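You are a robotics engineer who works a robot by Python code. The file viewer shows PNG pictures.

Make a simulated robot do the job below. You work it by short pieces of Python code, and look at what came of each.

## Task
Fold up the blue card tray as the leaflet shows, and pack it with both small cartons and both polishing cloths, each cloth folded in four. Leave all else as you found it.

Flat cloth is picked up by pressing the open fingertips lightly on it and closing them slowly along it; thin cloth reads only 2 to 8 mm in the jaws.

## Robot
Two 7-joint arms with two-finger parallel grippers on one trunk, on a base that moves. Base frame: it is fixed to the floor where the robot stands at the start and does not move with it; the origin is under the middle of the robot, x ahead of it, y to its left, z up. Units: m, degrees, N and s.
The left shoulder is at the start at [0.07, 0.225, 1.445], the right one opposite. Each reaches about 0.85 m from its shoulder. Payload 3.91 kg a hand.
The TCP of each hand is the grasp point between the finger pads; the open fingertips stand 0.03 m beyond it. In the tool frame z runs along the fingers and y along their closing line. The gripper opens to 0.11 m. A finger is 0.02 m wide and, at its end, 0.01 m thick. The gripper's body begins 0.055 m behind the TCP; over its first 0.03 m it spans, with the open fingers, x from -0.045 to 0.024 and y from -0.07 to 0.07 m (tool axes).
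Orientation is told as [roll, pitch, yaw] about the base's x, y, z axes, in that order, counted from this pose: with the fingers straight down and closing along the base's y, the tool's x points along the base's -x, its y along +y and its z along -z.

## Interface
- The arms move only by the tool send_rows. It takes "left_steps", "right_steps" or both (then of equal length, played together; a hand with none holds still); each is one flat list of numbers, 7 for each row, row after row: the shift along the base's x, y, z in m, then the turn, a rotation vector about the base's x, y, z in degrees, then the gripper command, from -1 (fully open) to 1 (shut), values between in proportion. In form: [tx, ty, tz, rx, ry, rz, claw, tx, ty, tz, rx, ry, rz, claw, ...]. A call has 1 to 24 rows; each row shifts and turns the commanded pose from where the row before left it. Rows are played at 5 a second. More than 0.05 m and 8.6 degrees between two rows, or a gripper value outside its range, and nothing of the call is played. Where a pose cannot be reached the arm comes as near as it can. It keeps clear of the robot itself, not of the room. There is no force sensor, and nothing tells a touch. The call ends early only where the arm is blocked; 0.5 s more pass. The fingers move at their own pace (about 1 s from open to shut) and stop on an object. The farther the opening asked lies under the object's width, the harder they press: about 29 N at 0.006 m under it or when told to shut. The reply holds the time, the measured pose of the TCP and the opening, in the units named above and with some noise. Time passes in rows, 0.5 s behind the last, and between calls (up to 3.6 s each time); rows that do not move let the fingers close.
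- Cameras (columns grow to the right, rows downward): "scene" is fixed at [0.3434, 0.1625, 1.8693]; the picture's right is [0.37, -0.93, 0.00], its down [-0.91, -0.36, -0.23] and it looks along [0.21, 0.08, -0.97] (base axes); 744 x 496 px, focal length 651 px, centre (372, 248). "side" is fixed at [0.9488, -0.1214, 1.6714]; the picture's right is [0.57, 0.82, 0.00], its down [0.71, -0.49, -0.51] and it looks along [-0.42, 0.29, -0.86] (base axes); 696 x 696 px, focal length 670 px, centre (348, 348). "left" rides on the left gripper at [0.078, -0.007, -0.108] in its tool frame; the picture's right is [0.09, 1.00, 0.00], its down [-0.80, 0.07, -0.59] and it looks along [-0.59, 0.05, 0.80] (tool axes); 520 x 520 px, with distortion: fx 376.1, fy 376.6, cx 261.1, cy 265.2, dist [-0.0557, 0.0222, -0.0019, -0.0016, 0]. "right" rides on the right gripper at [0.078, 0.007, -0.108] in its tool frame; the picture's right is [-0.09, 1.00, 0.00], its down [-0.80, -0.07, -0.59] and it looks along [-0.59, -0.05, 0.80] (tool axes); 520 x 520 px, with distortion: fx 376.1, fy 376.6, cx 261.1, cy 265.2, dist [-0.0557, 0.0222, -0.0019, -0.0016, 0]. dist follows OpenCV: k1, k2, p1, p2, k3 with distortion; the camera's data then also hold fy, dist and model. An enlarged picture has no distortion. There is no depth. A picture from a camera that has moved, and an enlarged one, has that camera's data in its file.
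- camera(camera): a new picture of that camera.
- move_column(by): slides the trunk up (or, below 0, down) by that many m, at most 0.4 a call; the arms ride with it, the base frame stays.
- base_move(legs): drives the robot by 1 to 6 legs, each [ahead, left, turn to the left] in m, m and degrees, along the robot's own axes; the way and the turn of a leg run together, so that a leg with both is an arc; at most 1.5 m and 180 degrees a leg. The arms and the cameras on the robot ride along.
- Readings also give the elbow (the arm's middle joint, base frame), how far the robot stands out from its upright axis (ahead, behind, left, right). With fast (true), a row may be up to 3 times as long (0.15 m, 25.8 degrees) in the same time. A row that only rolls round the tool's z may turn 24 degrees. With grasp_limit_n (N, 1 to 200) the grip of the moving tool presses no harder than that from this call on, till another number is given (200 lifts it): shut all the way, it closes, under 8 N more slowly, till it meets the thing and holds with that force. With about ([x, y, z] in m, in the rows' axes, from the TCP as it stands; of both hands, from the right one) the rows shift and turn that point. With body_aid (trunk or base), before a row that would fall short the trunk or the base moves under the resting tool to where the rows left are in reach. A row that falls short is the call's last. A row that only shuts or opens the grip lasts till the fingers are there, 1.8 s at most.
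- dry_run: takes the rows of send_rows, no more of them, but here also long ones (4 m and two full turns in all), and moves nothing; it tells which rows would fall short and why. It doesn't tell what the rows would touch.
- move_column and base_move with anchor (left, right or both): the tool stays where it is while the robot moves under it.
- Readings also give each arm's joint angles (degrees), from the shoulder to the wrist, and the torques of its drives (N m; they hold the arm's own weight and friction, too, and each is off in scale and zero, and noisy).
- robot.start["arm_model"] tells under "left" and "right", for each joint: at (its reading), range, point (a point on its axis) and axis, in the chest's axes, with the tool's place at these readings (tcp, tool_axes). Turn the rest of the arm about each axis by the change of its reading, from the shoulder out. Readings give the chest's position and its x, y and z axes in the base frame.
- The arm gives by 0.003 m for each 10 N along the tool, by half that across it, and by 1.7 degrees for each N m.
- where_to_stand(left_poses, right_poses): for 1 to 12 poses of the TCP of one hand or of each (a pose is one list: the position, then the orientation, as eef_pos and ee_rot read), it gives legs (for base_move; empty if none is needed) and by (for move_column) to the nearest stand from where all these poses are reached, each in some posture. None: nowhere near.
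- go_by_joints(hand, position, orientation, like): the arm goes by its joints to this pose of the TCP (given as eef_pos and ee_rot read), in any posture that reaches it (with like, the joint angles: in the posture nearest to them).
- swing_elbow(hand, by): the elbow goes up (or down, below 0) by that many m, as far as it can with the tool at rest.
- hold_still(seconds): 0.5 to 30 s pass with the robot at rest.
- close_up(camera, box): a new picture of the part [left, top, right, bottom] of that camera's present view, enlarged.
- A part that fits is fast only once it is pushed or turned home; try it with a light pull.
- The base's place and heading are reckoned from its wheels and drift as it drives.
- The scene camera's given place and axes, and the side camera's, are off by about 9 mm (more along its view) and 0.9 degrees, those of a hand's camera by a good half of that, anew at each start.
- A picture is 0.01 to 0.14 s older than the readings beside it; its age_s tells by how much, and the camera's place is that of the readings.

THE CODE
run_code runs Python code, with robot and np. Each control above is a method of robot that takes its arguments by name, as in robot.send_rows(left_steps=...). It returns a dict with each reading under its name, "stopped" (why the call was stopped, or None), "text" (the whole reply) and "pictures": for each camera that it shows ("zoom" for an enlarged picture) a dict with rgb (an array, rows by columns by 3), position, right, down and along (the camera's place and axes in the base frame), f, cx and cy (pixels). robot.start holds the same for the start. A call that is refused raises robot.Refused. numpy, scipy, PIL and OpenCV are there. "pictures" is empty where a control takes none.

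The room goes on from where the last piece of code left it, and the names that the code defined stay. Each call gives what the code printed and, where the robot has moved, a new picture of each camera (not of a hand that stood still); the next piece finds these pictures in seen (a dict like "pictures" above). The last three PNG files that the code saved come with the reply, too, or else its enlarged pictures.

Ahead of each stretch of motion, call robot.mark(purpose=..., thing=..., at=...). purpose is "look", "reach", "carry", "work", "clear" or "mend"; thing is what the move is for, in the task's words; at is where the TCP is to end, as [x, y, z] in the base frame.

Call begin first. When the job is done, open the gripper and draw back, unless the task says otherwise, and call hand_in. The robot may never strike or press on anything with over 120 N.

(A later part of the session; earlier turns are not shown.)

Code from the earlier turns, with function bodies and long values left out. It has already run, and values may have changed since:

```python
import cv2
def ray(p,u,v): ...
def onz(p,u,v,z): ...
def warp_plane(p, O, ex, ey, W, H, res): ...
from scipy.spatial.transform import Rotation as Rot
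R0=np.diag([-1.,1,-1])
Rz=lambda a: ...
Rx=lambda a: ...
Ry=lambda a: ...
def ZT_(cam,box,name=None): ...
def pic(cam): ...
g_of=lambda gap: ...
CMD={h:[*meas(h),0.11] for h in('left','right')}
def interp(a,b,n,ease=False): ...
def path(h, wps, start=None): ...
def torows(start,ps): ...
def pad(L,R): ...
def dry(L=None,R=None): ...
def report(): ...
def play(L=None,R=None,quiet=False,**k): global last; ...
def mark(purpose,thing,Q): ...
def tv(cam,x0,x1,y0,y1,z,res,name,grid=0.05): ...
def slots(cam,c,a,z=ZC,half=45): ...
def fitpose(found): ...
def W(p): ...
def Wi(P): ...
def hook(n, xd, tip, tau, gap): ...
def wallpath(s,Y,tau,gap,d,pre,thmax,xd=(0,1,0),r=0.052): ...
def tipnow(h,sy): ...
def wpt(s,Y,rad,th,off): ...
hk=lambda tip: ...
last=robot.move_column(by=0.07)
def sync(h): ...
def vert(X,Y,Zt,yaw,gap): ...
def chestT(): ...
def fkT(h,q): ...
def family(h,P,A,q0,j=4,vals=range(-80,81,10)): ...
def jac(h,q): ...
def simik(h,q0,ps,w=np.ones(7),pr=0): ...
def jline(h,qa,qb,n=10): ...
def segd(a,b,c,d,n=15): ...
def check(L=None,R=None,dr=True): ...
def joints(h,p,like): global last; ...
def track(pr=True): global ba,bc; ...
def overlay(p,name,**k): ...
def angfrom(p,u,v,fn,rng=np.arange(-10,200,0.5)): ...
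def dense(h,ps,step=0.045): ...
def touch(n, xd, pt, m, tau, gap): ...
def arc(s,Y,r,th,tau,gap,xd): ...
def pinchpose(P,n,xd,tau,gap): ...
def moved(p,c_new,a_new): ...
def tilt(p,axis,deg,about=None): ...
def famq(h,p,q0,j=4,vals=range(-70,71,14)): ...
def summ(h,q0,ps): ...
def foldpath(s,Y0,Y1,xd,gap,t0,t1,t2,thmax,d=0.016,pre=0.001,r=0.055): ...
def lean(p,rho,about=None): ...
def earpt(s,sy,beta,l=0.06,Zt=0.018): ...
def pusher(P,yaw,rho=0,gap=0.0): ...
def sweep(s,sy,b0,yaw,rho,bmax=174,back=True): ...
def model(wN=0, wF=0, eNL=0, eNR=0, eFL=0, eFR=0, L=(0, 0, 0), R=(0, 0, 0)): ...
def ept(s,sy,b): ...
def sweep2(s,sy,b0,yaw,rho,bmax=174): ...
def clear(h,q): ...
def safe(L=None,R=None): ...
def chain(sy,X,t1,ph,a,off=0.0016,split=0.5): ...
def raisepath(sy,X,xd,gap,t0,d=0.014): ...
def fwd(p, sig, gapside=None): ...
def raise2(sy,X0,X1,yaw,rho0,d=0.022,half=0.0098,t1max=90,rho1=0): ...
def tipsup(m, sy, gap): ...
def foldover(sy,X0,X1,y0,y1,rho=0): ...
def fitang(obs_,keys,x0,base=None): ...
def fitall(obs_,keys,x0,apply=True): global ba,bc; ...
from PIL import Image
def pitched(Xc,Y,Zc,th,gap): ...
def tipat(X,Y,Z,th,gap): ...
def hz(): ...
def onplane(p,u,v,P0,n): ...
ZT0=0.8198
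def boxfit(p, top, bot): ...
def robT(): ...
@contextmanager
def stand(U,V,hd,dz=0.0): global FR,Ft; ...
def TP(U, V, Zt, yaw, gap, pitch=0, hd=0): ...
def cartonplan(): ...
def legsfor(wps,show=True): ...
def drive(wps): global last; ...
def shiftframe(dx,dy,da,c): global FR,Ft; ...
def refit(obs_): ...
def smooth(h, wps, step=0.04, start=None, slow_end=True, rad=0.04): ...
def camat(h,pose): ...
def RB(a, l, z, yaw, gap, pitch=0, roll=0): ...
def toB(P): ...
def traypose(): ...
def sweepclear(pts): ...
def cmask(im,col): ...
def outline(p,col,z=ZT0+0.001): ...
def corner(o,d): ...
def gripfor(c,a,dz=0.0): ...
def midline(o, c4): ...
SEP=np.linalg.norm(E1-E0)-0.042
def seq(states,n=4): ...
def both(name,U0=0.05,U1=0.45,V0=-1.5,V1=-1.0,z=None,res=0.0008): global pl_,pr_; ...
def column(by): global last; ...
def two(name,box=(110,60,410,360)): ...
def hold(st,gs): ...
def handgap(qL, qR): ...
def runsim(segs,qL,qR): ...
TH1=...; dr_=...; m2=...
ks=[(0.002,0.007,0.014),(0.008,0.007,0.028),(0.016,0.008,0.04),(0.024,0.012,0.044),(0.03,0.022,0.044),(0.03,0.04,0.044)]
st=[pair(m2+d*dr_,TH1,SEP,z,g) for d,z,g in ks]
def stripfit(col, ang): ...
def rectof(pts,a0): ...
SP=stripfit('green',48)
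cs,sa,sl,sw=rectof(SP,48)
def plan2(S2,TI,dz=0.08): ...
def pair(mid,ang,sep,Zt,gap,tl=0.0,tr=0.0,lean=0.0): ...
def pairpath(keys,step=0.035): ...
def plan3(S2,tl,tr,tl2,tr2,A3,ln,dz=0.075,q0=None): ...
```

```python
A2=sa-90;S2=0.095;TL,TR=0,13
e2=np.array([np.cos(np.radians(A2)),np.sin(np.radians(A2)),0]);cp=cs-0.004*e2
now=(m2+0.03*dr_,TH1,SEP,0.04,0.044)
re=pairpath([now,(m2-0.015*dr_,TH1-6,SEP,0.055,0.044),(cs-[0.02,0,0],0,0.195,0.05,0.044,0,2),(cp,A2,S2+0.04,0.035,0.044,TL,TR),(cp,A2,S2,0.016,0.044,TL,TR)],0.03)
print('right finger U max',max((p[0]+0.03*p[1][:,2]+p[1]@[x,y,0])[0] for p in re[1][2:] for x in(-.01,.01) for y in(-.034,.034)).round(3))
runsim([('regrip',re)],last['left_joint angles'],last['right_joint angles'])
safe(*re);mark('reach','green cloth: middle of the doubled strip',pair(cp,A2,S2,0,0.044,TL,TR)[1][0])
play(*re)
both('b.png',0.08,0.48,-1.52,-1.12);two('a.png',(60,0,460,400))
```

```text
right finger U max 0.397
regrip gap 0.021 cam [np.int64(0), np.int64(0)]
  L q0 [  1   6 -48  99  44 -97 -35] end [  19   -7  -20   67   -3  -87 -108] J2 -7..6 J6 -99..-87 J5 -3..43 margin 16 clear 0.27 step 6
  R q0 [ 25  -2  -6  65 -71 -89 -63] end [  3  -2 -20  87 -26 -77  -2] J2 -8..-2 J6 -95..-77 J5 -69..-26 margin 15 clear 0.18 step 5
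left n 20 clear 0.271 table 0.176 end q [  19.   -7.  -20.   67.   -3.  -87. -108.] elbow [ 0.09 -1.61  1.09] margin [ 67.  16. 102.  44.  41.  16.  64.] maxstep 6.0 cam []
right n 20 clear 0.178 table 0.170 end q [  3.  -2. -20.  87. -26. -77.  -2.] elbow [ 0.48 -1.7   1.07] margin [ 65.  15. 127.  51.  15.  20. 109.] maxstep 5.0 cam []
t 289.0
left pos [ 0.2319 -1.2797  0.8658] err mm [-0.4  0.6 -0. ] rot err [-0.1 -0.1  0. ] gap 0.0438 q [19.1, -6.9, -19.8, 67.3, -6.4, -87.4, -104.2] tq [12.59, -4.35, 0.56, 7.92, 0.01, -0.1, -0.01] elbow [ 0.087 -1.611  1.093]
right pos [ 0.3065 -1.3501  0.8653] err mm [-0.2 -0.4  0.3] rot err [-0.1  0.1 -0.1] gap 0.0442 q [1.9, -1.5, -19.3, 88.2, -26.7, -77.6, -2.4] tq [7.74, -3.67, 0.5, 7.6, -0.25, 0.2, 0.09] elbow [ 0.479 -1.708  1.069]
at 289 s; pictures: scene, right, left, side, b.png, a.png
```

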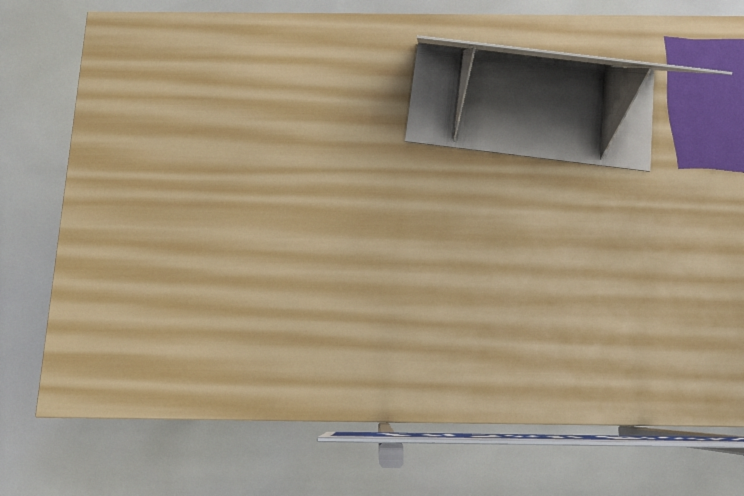

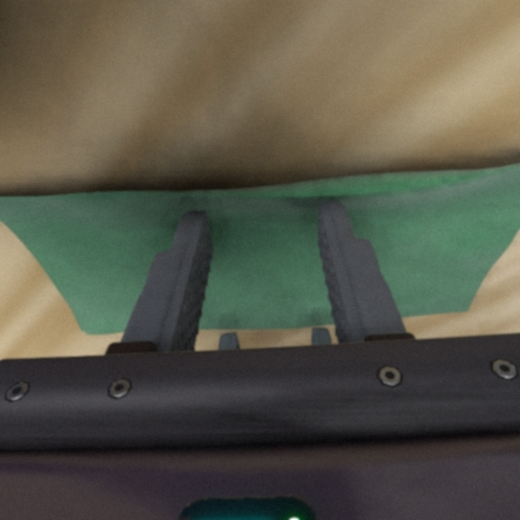

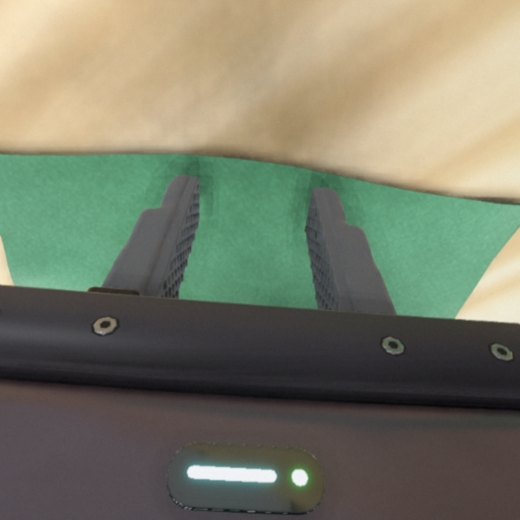

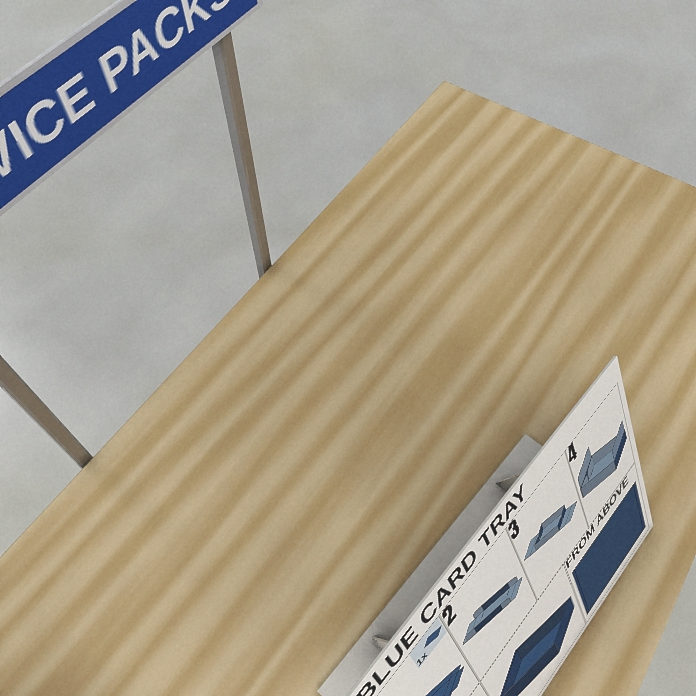

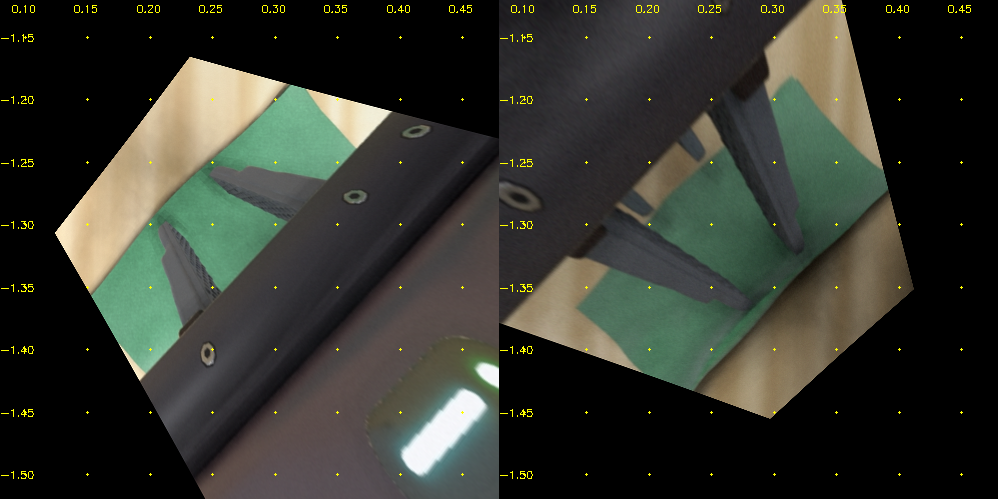

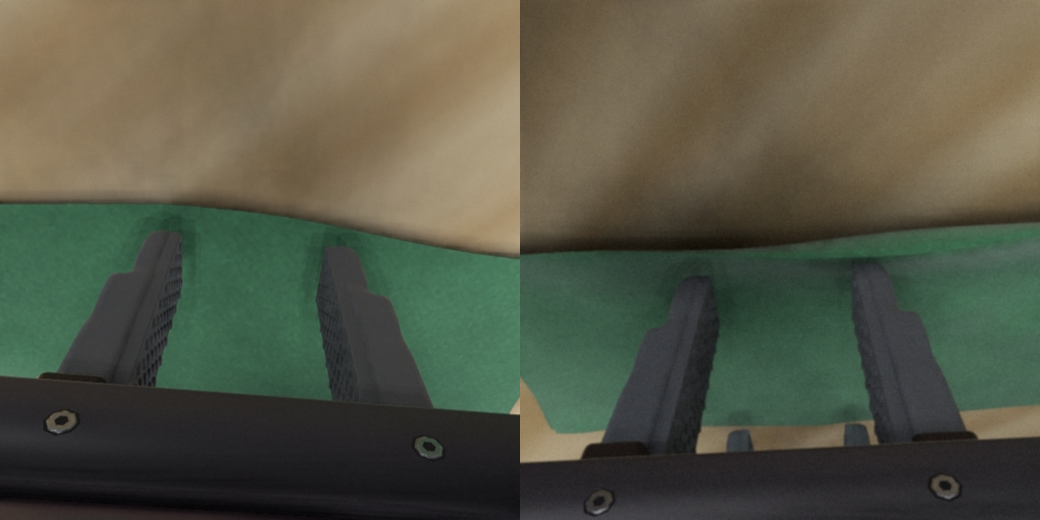

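```python
def stripview(col,cp,A2,S2,tl,tr,name):
    e=np.array([np.cos(np.radians(A2)),np.sin(np.radians(A2)),0]);n=np.array([-e[1],e[0],0]);res=0.0004;ims=[]
    for h in('left','right'):
        p=pic(h);O=np.array([cp[0],cp[1],ZT0+0.002])-e*0.1+n*0.15;im=warp_plane(p,O,e,-n,500,750,res).copy()
        for s in(-1,1):
            for t in(-1,1):
                x0,y0=250+(s*S2/2-0.01)/res,375+t*0.022/res;cv2.rectangle(im,(int(x0),int(y0)),(int(x0+0.02/res),int(y0+t*0.008/res)),(255,0,0),1)
        for y in(-0.125,0,0.125): cv2.line(im,(0,int(375+y/res)),(500,int(375+y/res)),(255,255,0),1)
        ims.append(im)
    Image.fromarray(np.hstack(ims)).save(name)
stripview('green',cp,A2,S2,TL,TR,'a.png')
SP2=np.vstack([SP,stripfit('green',48)]);print(rectof(SP2,48))
```

```text
(array([ 0.2688, -1.3146,  0.    ]), np.float64(47.0), np.float64(0.24532559525277386), np.float64(0.11819193283132212))
at 289 s; pictures: a.png
```

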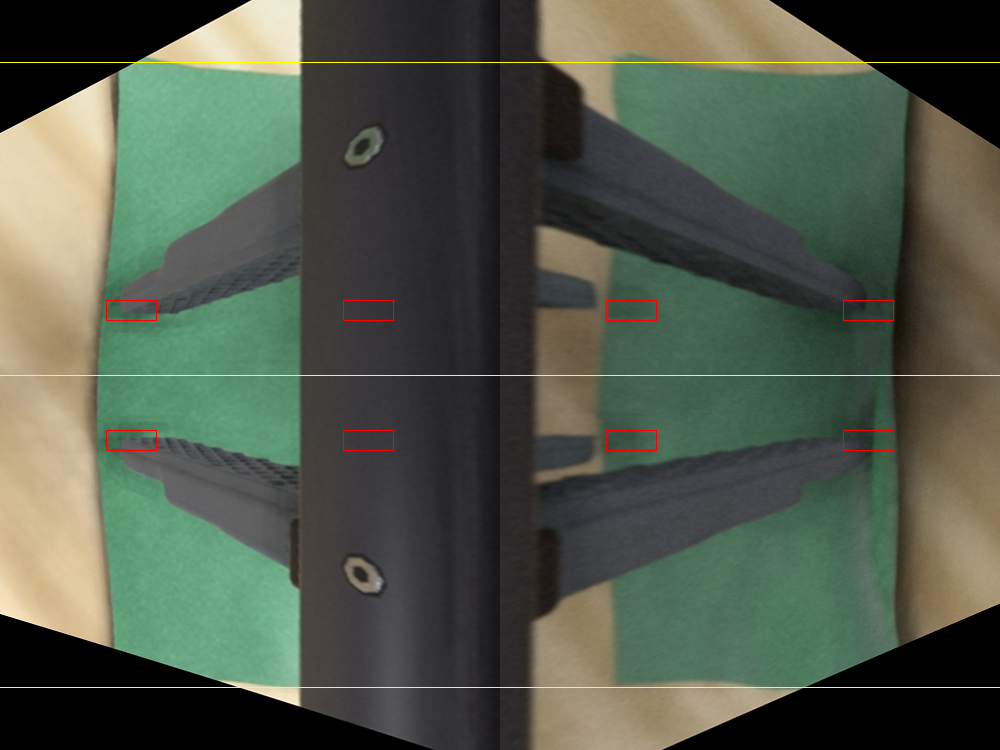

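```python
S2=0.092;cp=cp-0.003*e2
dn_=pair(cp,A2,S2,-0.0003,0.044,TL,TR);dn_[1][0][2]+=0.002
a,b=interp(CMD['left'],dn_[0],3,True),interp(CMD['right'],dn_[1],3,True)
safe(a,b);mark('work','green cloth: pinch the doubled strip',dn_[1][0]);play(a,b)
gs=np.linspace(0.044,0.018,7)[1:]
play(*hold(dn_,gs))
two('a.png')
```

```text
left n 3 clear 0.274 table 0.160 end q [  20.   -7.  -20.   63.   -6.  -84. -104.] elbow [ 0.09 -1.61  1.1 ] margin [ 86.  16. 127.  61.  78.  29.  68.] maxstep 2.0 cam []
right n 3 clear 0.308 table 0.156 end q [  4.  -1. -21.  84. -25. -75.  -2.] elbow [ 0.48 -1.7   1.07] margin [ 69.  22. 126.  58.  58.  38. 170.] maxstep 2.0 cam []
t 290.0
left pos [ 0.231  -1.2786  0.8519] err mm [-0.2  0.7  2.4] rot err [-0.1 -0.1  0. ] gap 0.0438 q [19.9, -6.9, -19.8, 63.9, -6.5, -84.8, -104.1] tq [12.73, -4.52, 0.55, 6.42, 0.0, 0.2, 0.0] elbow [ 0.088 -1.607  1.095]
right pos [ 0.3028 -1.347   0.8531] err mm [-0.6 -0.4  2.4] rot err [ 0.1  0.2 -0.1] gap 0.0443 q [3.2, -1.0, -20.6, 85.0, -25.6, -75.1, -2.3] tq [7.43, -3.3, 0.82, 5.74, -0.18, -0.11, 0.02] elbow [ 0.481 -1.701  1.07 ]
t 292.5
left pos [ 0.231  -1.2784  0.8519] err mm [-0.2  0.9  2.4] rot err [-0.1 -0.2 -0.1] gap 0.0164 q [19.8, -6.9, -19.6, 64.0, -6.8, -84.7, -104.1] tq [10.96, -2.9, 0.59, 6.1, 0.02, 0.06, -0.02] elbow [ 0.087 -1.608  1.095]
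right pos [ 0.3026 -1.3467  0.8529] err mm [-0.8 -0.1  2.2] rot err [0.4 0.3 0.1] gap 0.0166 q [3.1, -0.7, -20.8, 85.1, -25.5, -74.8, -2.3] tq [6.18, -2.48, 0.47, 5.87, -0.16, -0.22, 0.09] elbow [ 0.482 -1.701  1.07 ]
at 293 s; pictures: scene, right, left, side, a.png
```

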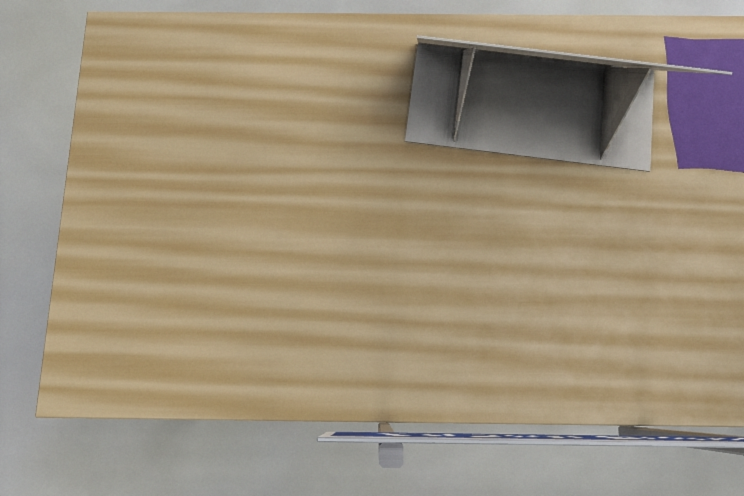

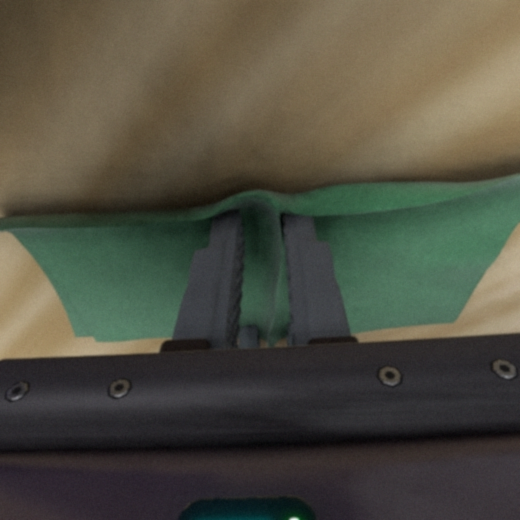

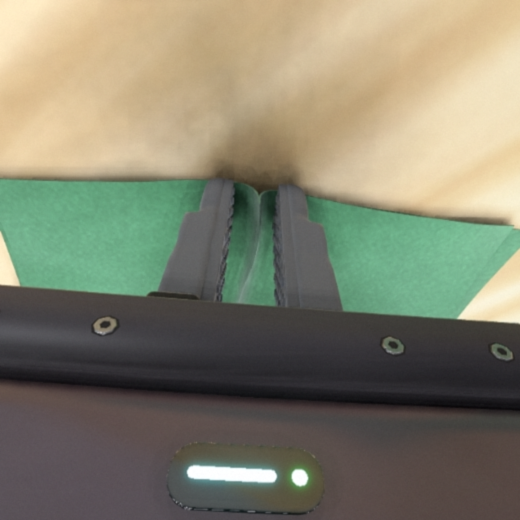

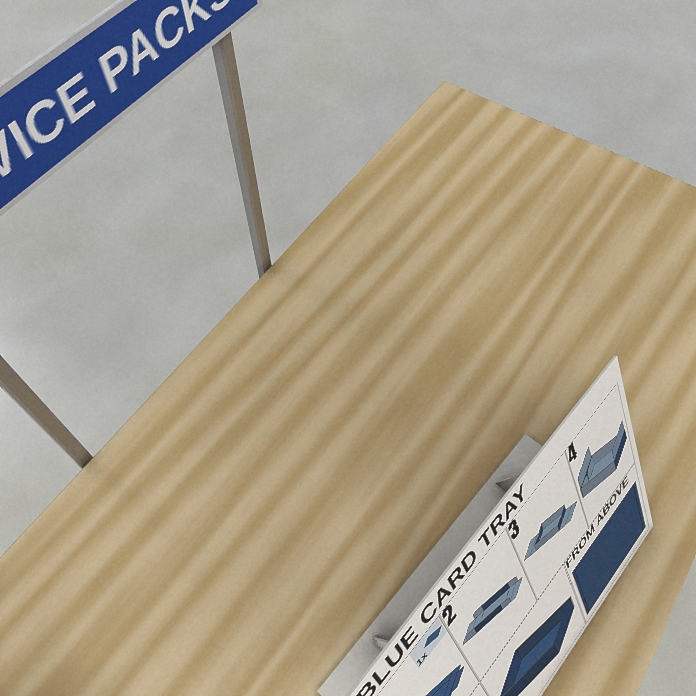

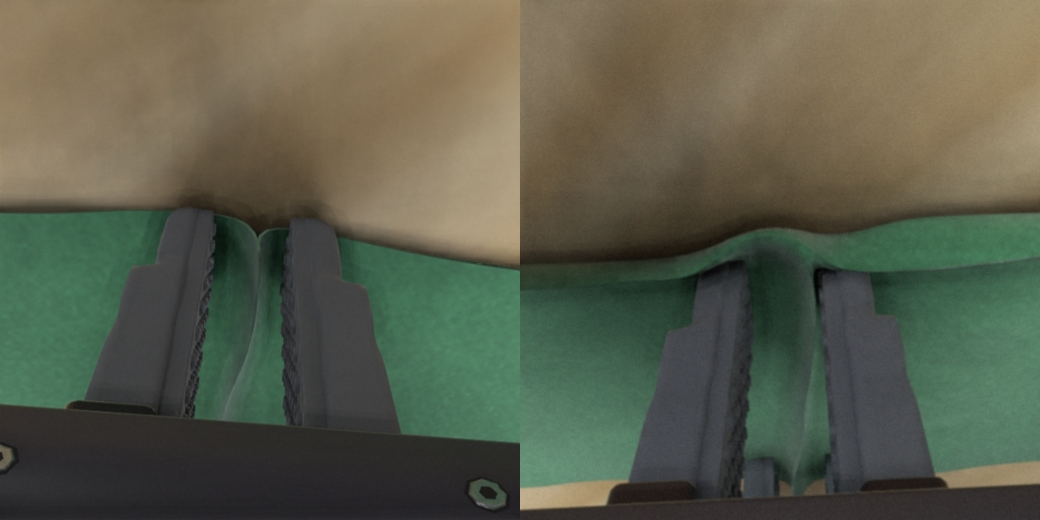

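```python
play(*hold(dn_,[0.013,0.008,0.0]))
two('a.png')
up_=pair(cp,A2,S2,0.025,0.0,TL,TR);up_[1][0][2]+=0.002
mark('work','green cloth: lift by its middle, folding it in four',pair(cp,A2,S2,0.13,0,TL,TR)[1][0])
play(interp(CMD['left'],up_[0],3,True),interp(CMD['right'],up_[1],3,True))
two('b.png')
```

```text
t 294.4
left pos [ 0.2312 -1.278   0.8519] err mm [-0.1  1.2  2.4] rot err [ 0.1 -0.2 -0.2] gap 0.002 q [19.8, -6.8, -19.8, 64.1, -6.8, -84.7, -104.0] tq [11.48, -3.25, 0.29, 6.69, 0.07, -0.09, -0.02] elbow [ 0.087 -1.608  1.095]
right pos [ 0.303  -1.3465  0.8529] err mm [-0.4  0.1  2.2] rot err [0.3 0.3 0.2] gap 0.0022 q [3.1, -0.9, -20.6, 85.1, -25.7, -74.9, -2.4] tq [6.75, -3.22, 0.89, 6.16, -0.08, -0.09, 0.1] elbow [ 0.481 -1.701  1.07 ]
t 295.5
left pos [ 0.231  -1.2788  0.8745] err mm [-0.2  0.4 -0.3] rot err [-0.1 -0.1 -0.2] gap 0.002 q [19.1, -6.8, -19.5, 68.7, -7.4, -88.8, -103.7] tq [13.6, -4.72, 0.22, 7.38, 0.01, 0.03, 0.05] elbow [ 0.087 -1.611  1.093]
right pos [ 0.3034 -1.3467  0.8761] err mm [-0.1 -0.1  0.1] rot err [0.1 0.1 0.2] gap 0.002 q [2.2, -2.4, -18.7, 89.1, -27.3, -79.1, -2.6] tq [8.73, -3.81, -0.12, 7.2, -0.08, 0.17, 0.12] elbow [ 0.473 -1.705  1.069]
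at 295 s; pictures: scene, right, left, side, a.png, b.png
```

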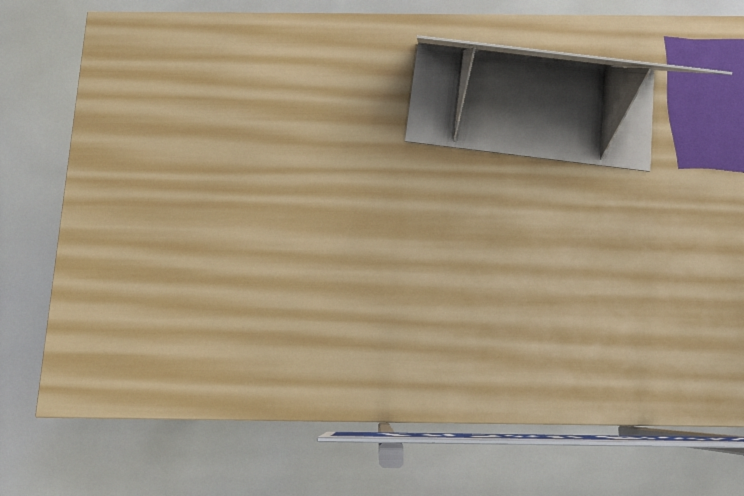

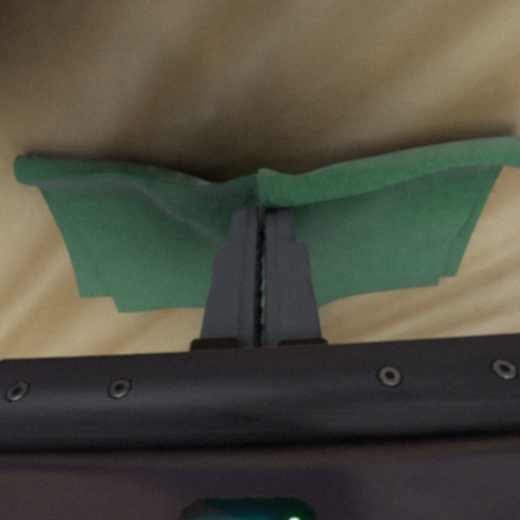

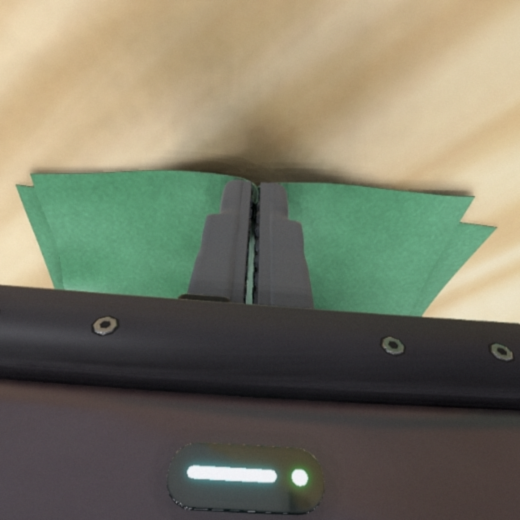

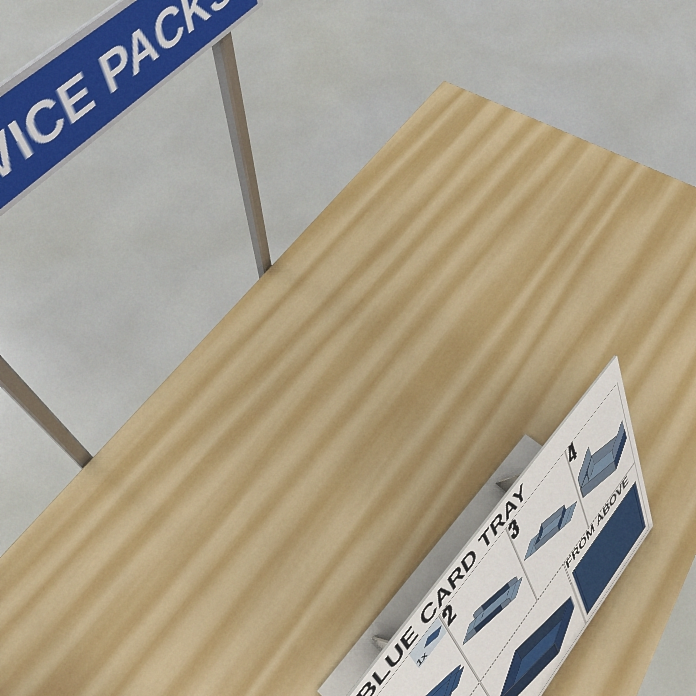

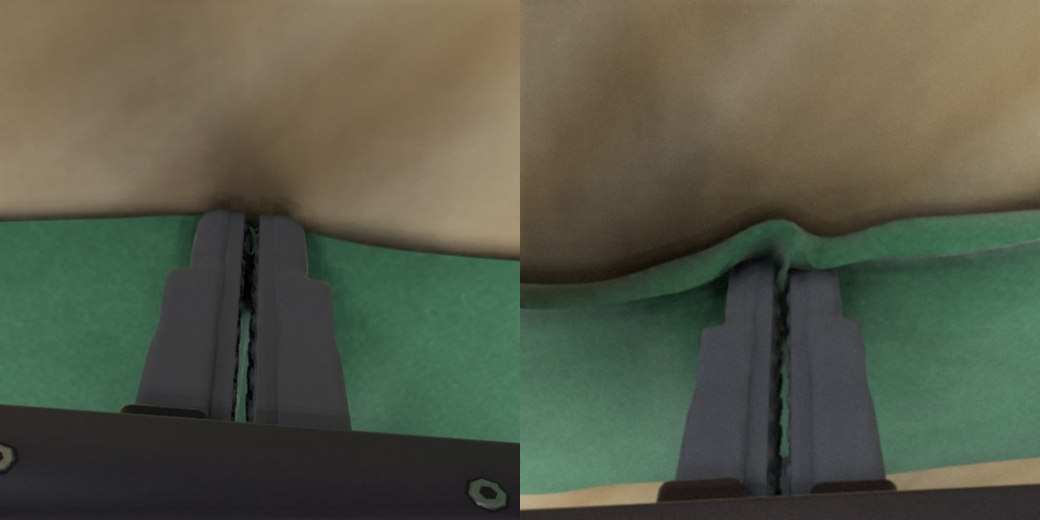

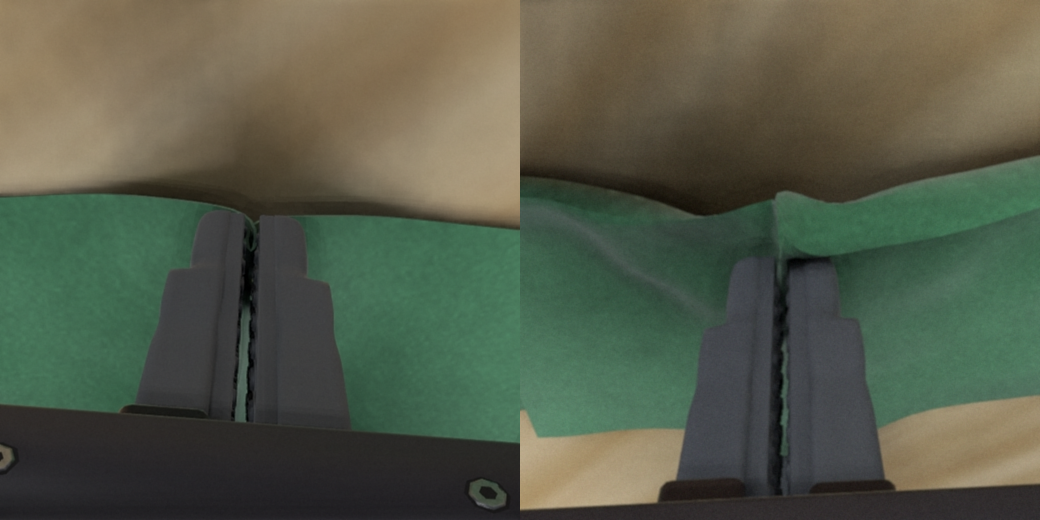

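```python
stripview('green',cp,A2,S2,TL,TR,'a.png')
n2=np.array([-e2[1],e2[0],0]);loc=lambda P:np.array([(P-cp)@e2,(P-cp)@n2,P[2]-ZT0]).round(4)
pl_=pic('left');pr_=pic('right')
for nm,a,b in(('bot near',(16,185),(457,276)),('top near',(32,173),(439,284)),('bot far',(496,228),(80,296)),('top far',(473,197),(119,312))):
    o1,d1_=ray(pl_,*a);o2,d2_=ray(pr_,*b);t=np.linalg.lstsq(np.stack([d1_,-d2_],1),o2-o1,rcond=None)[0];P=(o1+d1_*t[0]+o2+d2_*t[1])/2
    print(nm,loc(P),loc(onz(pl_,*a,ZT0+.001)),loc(onz(pr_,*b,ZT0+.001)))
Image.fromarray(ZT_('right',[0,60,520,400] if False else [0,0,520,520])['rgb']).save('c.png')
Image.fromarray(np.hstack([ZT_('right',[0,100,260,360])['rgb'],ZT_('right',[260,100,520,360])['rgb']])).save('b.png')
```

```text
bot near [-0.0335 -0.1142  0.0002] [-0.0341 -0.1129  0.001 ] [-0.0329 -0.1144  0.001 ]
top near [-0.0404 -0.1048  0.0004] [-0.0409 -0.1035  0.001 ] [-0.0401 -0.1053  0.001 ]
bot far [-0.032   0.1251 -0.0007] [-0.0329  0.1239  0.001 ] [-0.0296  0.1234  0.001 ]
top far [-0.0486  0.1043  0.0019] [-0.0483  0.1046  0.001 ] [-0.05    0.1053  0.001 ]
at 296 s; pictures: a.png, c.png, b.png
```

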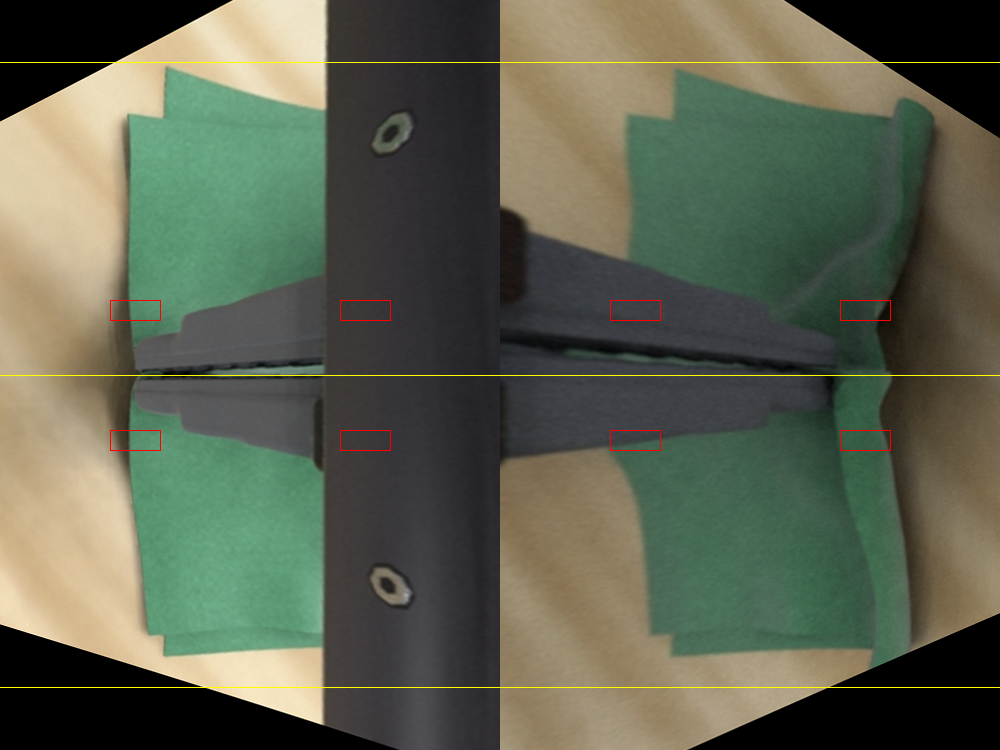

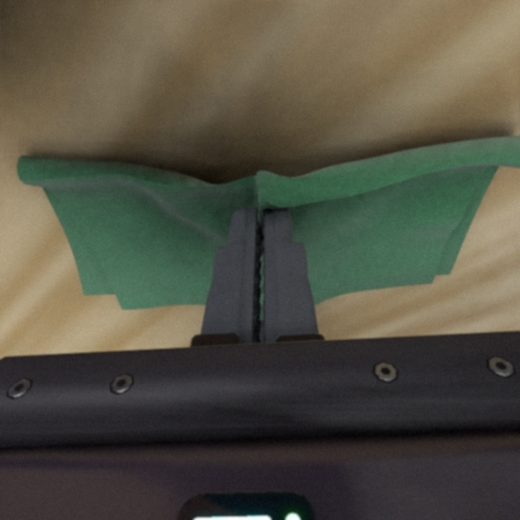

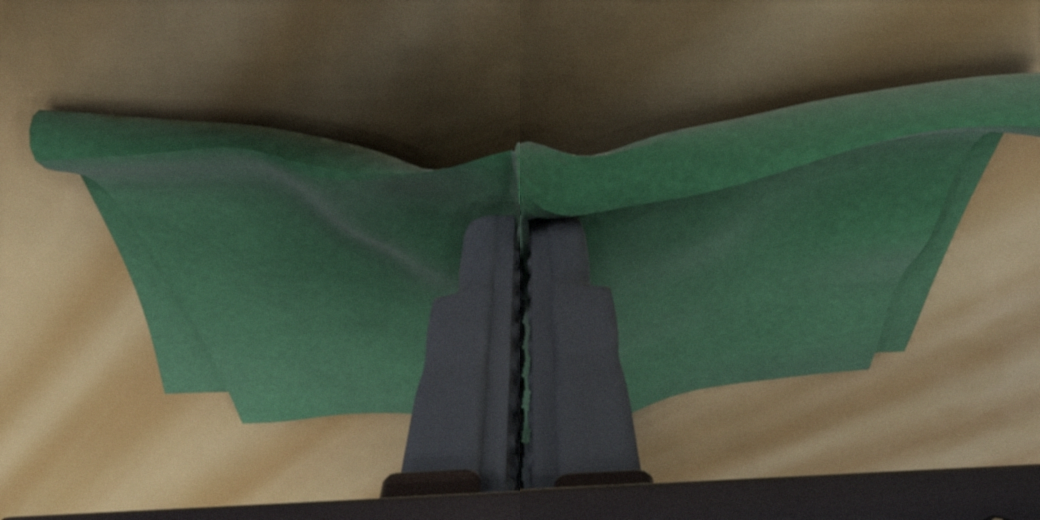

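```python
def P2(c,Z,g,S=None):
    s=pair(c,A2,S or S2,Z,g,TL,TR);s[1][0][2]+=0.002;return s
k1=P2(cp+0.004*e2,0.012,0);k2=P2(cp+0.022*e2,0.006,0)
a=interp(CMD['left'],k1[0],2)+interp(k1[0],k2[0],4,True);b=interp(CMD['right'],k1[1],2)+interp(k1[1],k2[1],4,True)
safe(a,b);mark('mend','green cloth: lay the upper layer back',k2[1][0]);play(a,b)
stripview('green',cp,A2,S2,TL,TR,'a.png');two('b.png',(60,0,460,400))
```

```text
left n 6 clear 0.274 table 0.166 end q [  18.   -7.  -22.   67.   -6.  -86. -102.] elbow [ 0.09 -1.62  1.09] margin [ 84.  16. 125.  64.  77.  28.  68.] maxstep 2.0 cam []
right n 6 clear 0.307 table 0.162 end q [  0.  -0. -19.  89. -27. -76.  -3.] elbow [ 0.49 -1.72  1.07] margin [ 66.  21. 127.  55.  57.  37. 169.] maxstep 2.0 cam []
t 297.3
left pos [ 0.2469 -1.2935  0.8555] err mm [-0.4  0.7 -0.3] rot err [-0.1 -0.1 -0.2] gap 0.002 q [17.9, -7.1, -22.3, 67.0, -6.7, -86.0, -101.7] tq [13.44, -4.97, 0.34, 7.42, 0.09, 0.1, 0.07] elbow [ 0.089 -1.617  1.091]
right pos [ 0.3193 -1.3617  0.8572] err mm [-0.2 -0.1  0.2] rot err [0.2 0.2 0.1] gap 0.002 q [-0.7, -0.1, -18.2, 89.9, -27.6, -76.1, -2.9] tq [7.8, -2.9, 0.09, 7.18, -0.08, 0.11, 0.16] elbow [ 0.486 -1.721  1.068]
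at 297 s; pictures: scene, right, left, side, a.png, b.png
```

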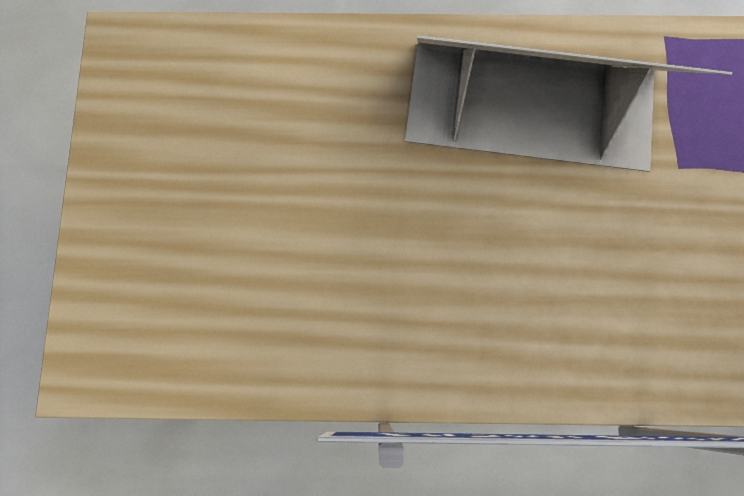

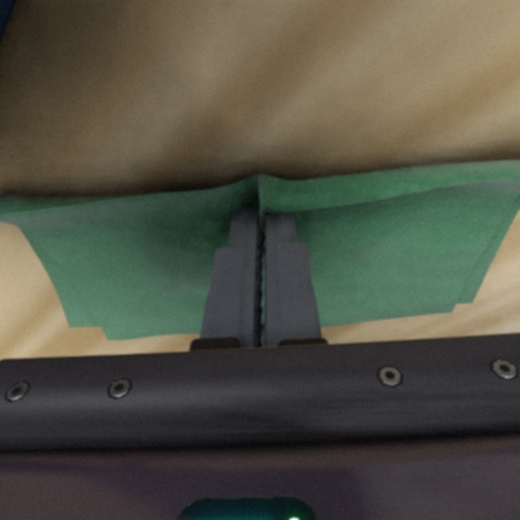

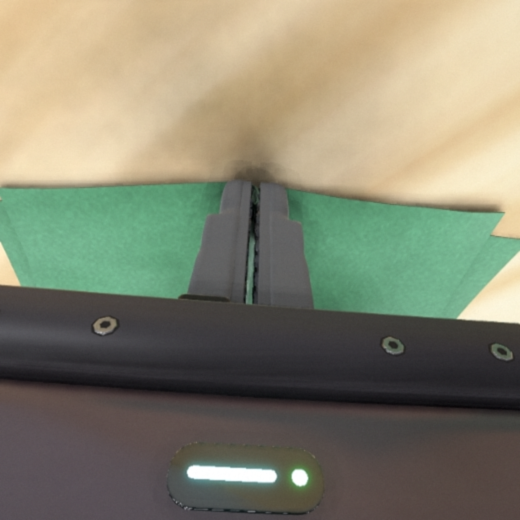

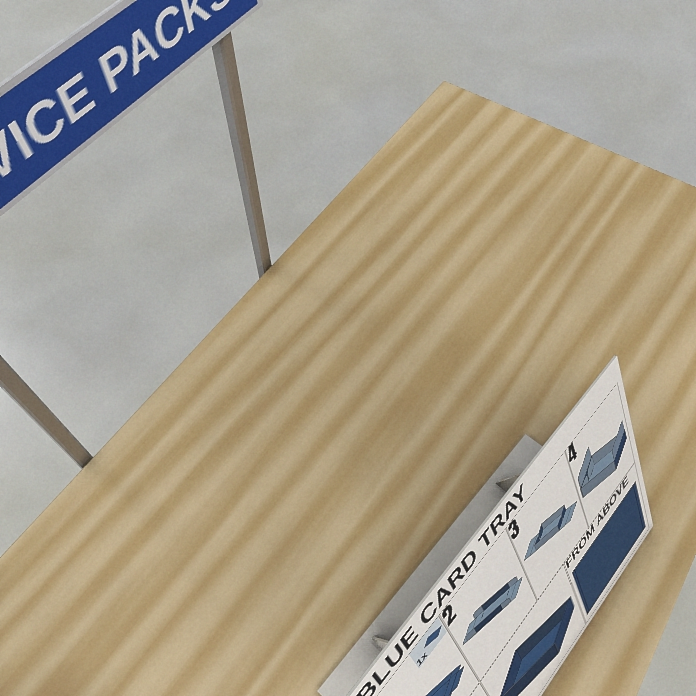

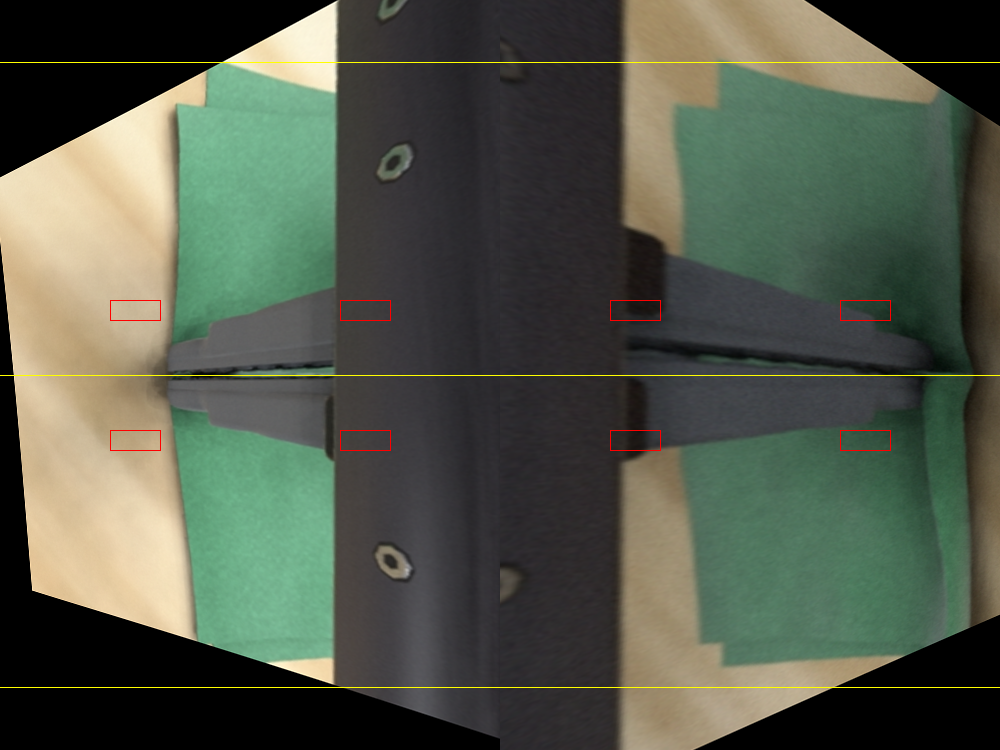

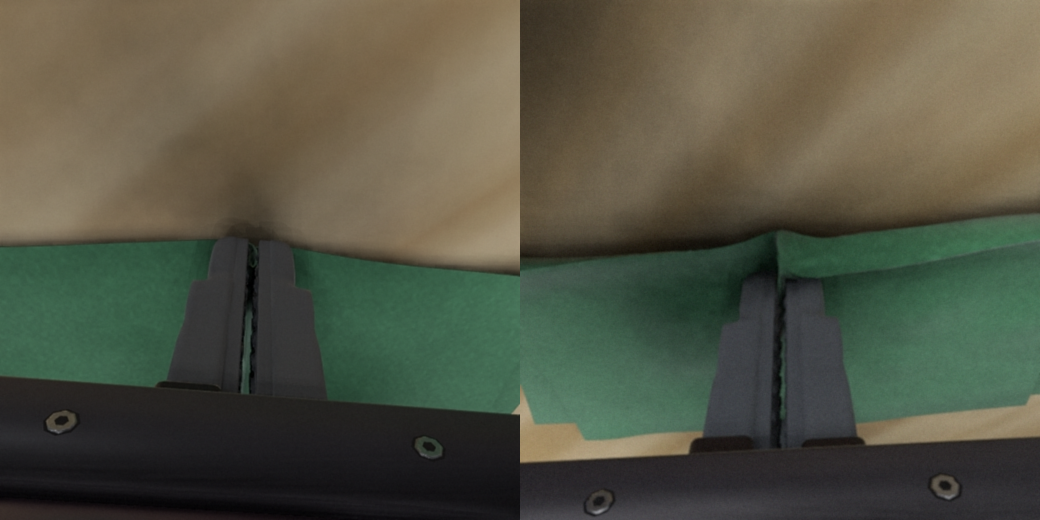

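```python
cq=cp-0.035*e2
k1=P2(cq,0.005,0);k2=P2(cq,0.001,0)
a=interp(CMD['left'],k1[0],5,True)+[k2[0]];b=interp(CMD['right'],k1[1],5,True)+[k2[1]]
safe(a,b);mark('mend','green cloth: spread the ridge out',k2[1][0]);play(a,b,quiet=True)
play(*hold(k2,[0.012,0.022,0.032,0.042]))
k3=P2(cq,0.035,0.042)
play(interp(CMD['left'],k3[0],2),interp(CMD['right'],k3[1],2))
stripview('green',cq,A2,S2,TL,TR,'a.png');two('b.png',(0,0,520,520))
```

```text
left n 6 clear 0.255 table 0.161 end q [  24.   -6.  -16.   59.   -9.  -83. -106.] elbow [ 0.08 -1.59  1.1 ] margin [ 85.  16. 126.  57.  75.  29.  66.] maxstep 2.0 cam []
right n 6 clear 0.295 table 0.157 end q [ 10.  -3. -24.  77. -23. -74.  -2.] elbow [ 0.47 -1.67  1.08] margin [ 67.  20. 123.  57.  57.  39. 169.] maxstep 3.0 cam []
t 300.9
left pos [ 0.2051 -1.2548  0.8514] err mm [-0.5  0.6  0.6] rot err [ 0.1  0.1 -0.2] gap 0.0415 q [23.3, -5.8, -16.3, 59.9, -9.6, -83.6, -105.0] tq [13.44, -3.52, 0.63, 6.79, -0.01, 0.01, -0.01] elbow [ 0.081 -1.591  1.102]
right pos [ 0.2776 -1.3236  0.8532] err mm [-0.3 -0.8  1.2] rot err [0.2 0.2 0.2] gap 0.0415 q [8.7, -3.1, -23.3, 78.3, -23.3, -74.1, -1.9] tq [8.7, -3.58, 0.96, 6.69, -0.12, -0.06, 0.1] elbow [ 0.469 -1.673  1.075]
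t 301.7
left pos [ 0.2051 -1.2547  0.8847] err mm [-0.5  0.7 -0.1] rot err [ 0.1  0.1 -0.2] gap 0.0419 q [22.2, -6.1, -15.3, 66.5, -10.8, -89.3, -104.5] tq [13.91, -4.23, 0.41, 8.01, 0.01, -0.08, 0.06] elbow [ 0.082 -1.596  1.1  ]
right pos [ 0.2775 -1.3231  0.8867] err mm [-0.3 -0.4  0.7] rot err [0.1 0.1 0.2] gap 0.0417 q [7.7, -4.9, -21.0, 83.9, -25.4, -80.0, -1.9] tq [10.14, -5.57, 0.24, 7.28, -0.1, 0.21, 0.09] elbow [ 0.461 -1.677  1.075]
at 302 s; pictures: scene, right, left, side, a.png, b.png
```

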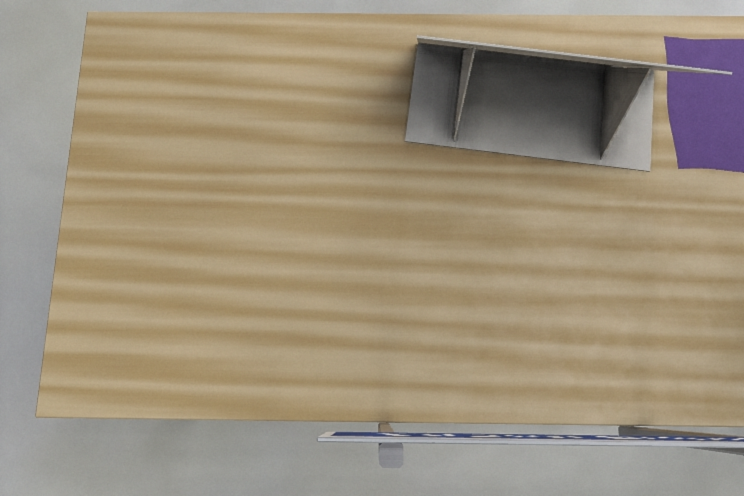

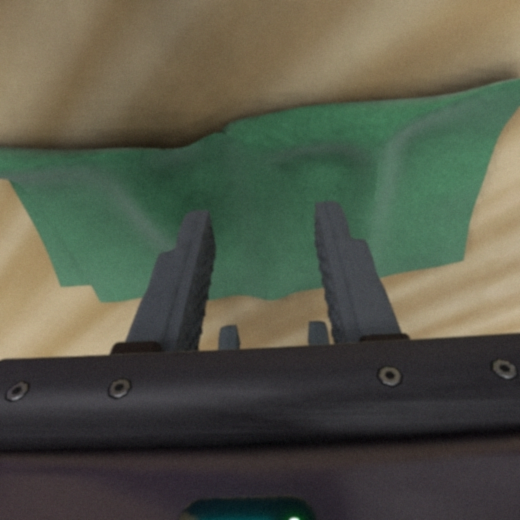

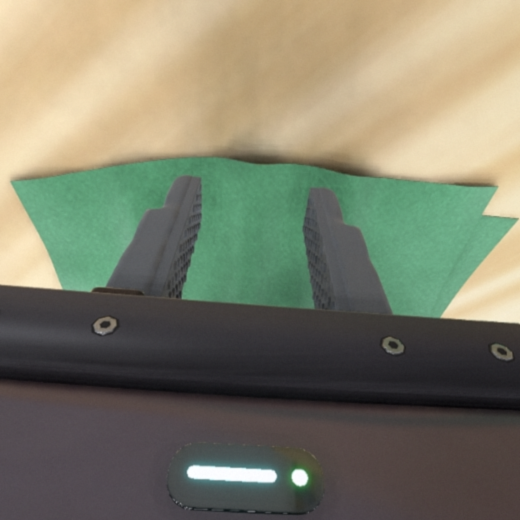

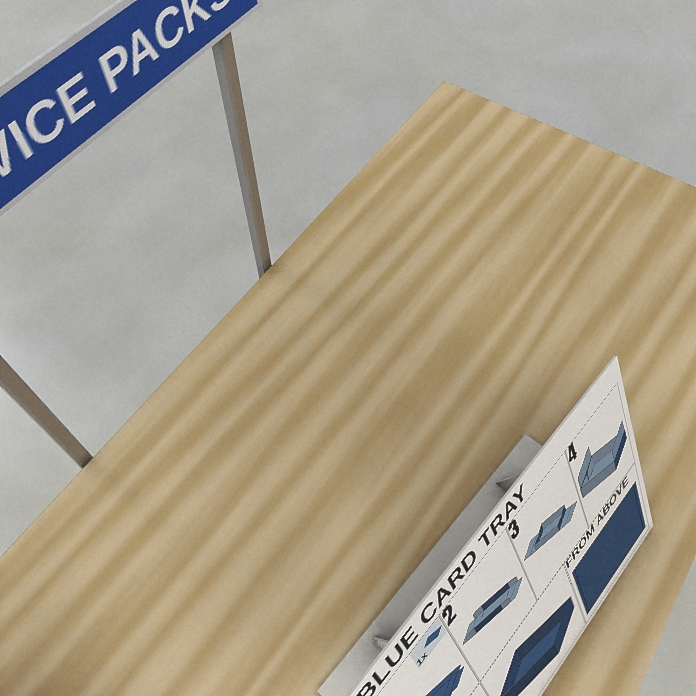

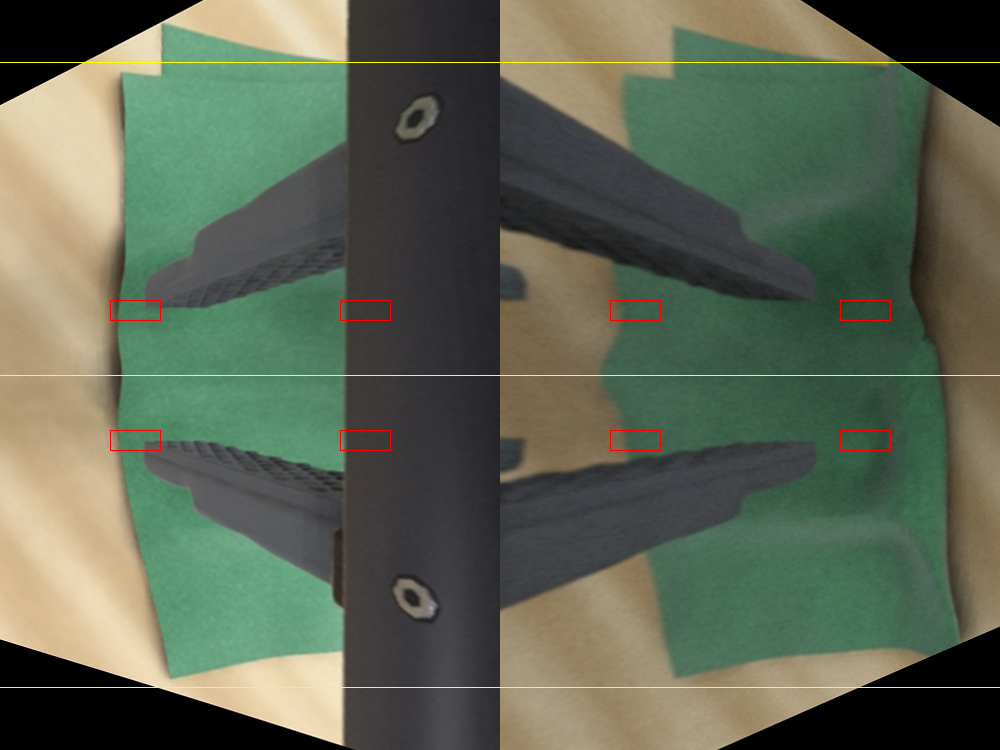

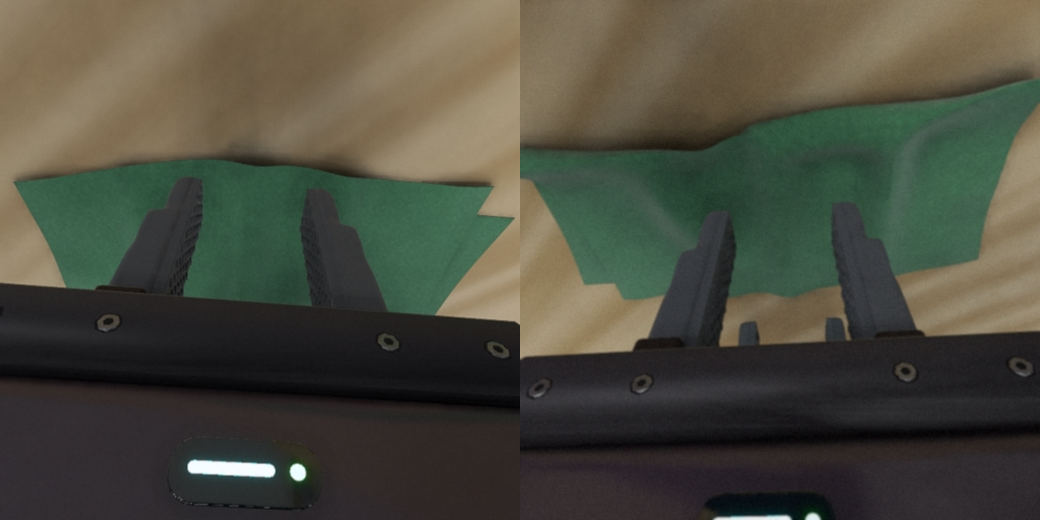

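```python
print(cq,e2,n2,A2,S2,TL,TR,robT())
```

```text
[ 0.2393 -1.2868  0.    ] [ 0.7314 -0.682   0.    ] [0.682  0.7314 0.    ] -43.0 0.092 0 13 (np.float64(0.2655317232101748), np.float64(-1.796311828048744), np.float64(88.40053803707983))
at 302 s; pictures: none, as the robot has not moved
```

```python
both('a.png',0.08,0.45,-1.5,-1.1,res=0.0006)
Image.fromarray(np.hstack([pl_['rgb'],pr_['rgb']])).save('b.png')
report()
```

```text
left pos [ 0.2051 -1.2547  0.8847] err mm [-0.5  0.7 -0.1] rot err [ 0.1  0.1 -0.2] gap 0.0419 q [22.2, -6.1, -15.3, 66.5, -10.8, -89.3, -104.5] tq [13.91, -4.23, 0.41, 8.01, 0.01, -0.08, 0.06] elbow [ 0.082 -1.596  1.1  ]
right pos [ 0.2775 -1.3231  0.8867] err mm [-0.3 -0.4  0.7] rot err [0.1 0.1 0.2] gap 0.0417 q [7.7, -4.9, -21.0, 83.9, -25.4, -80.0, -1.9] tq [10.14, -5.57, 0.24, 7.28, -0.1, 0.21, 0.09] elbow [ 0.461 -1.677  1.075]
at 302 s; pictures: a.png, b.png
```

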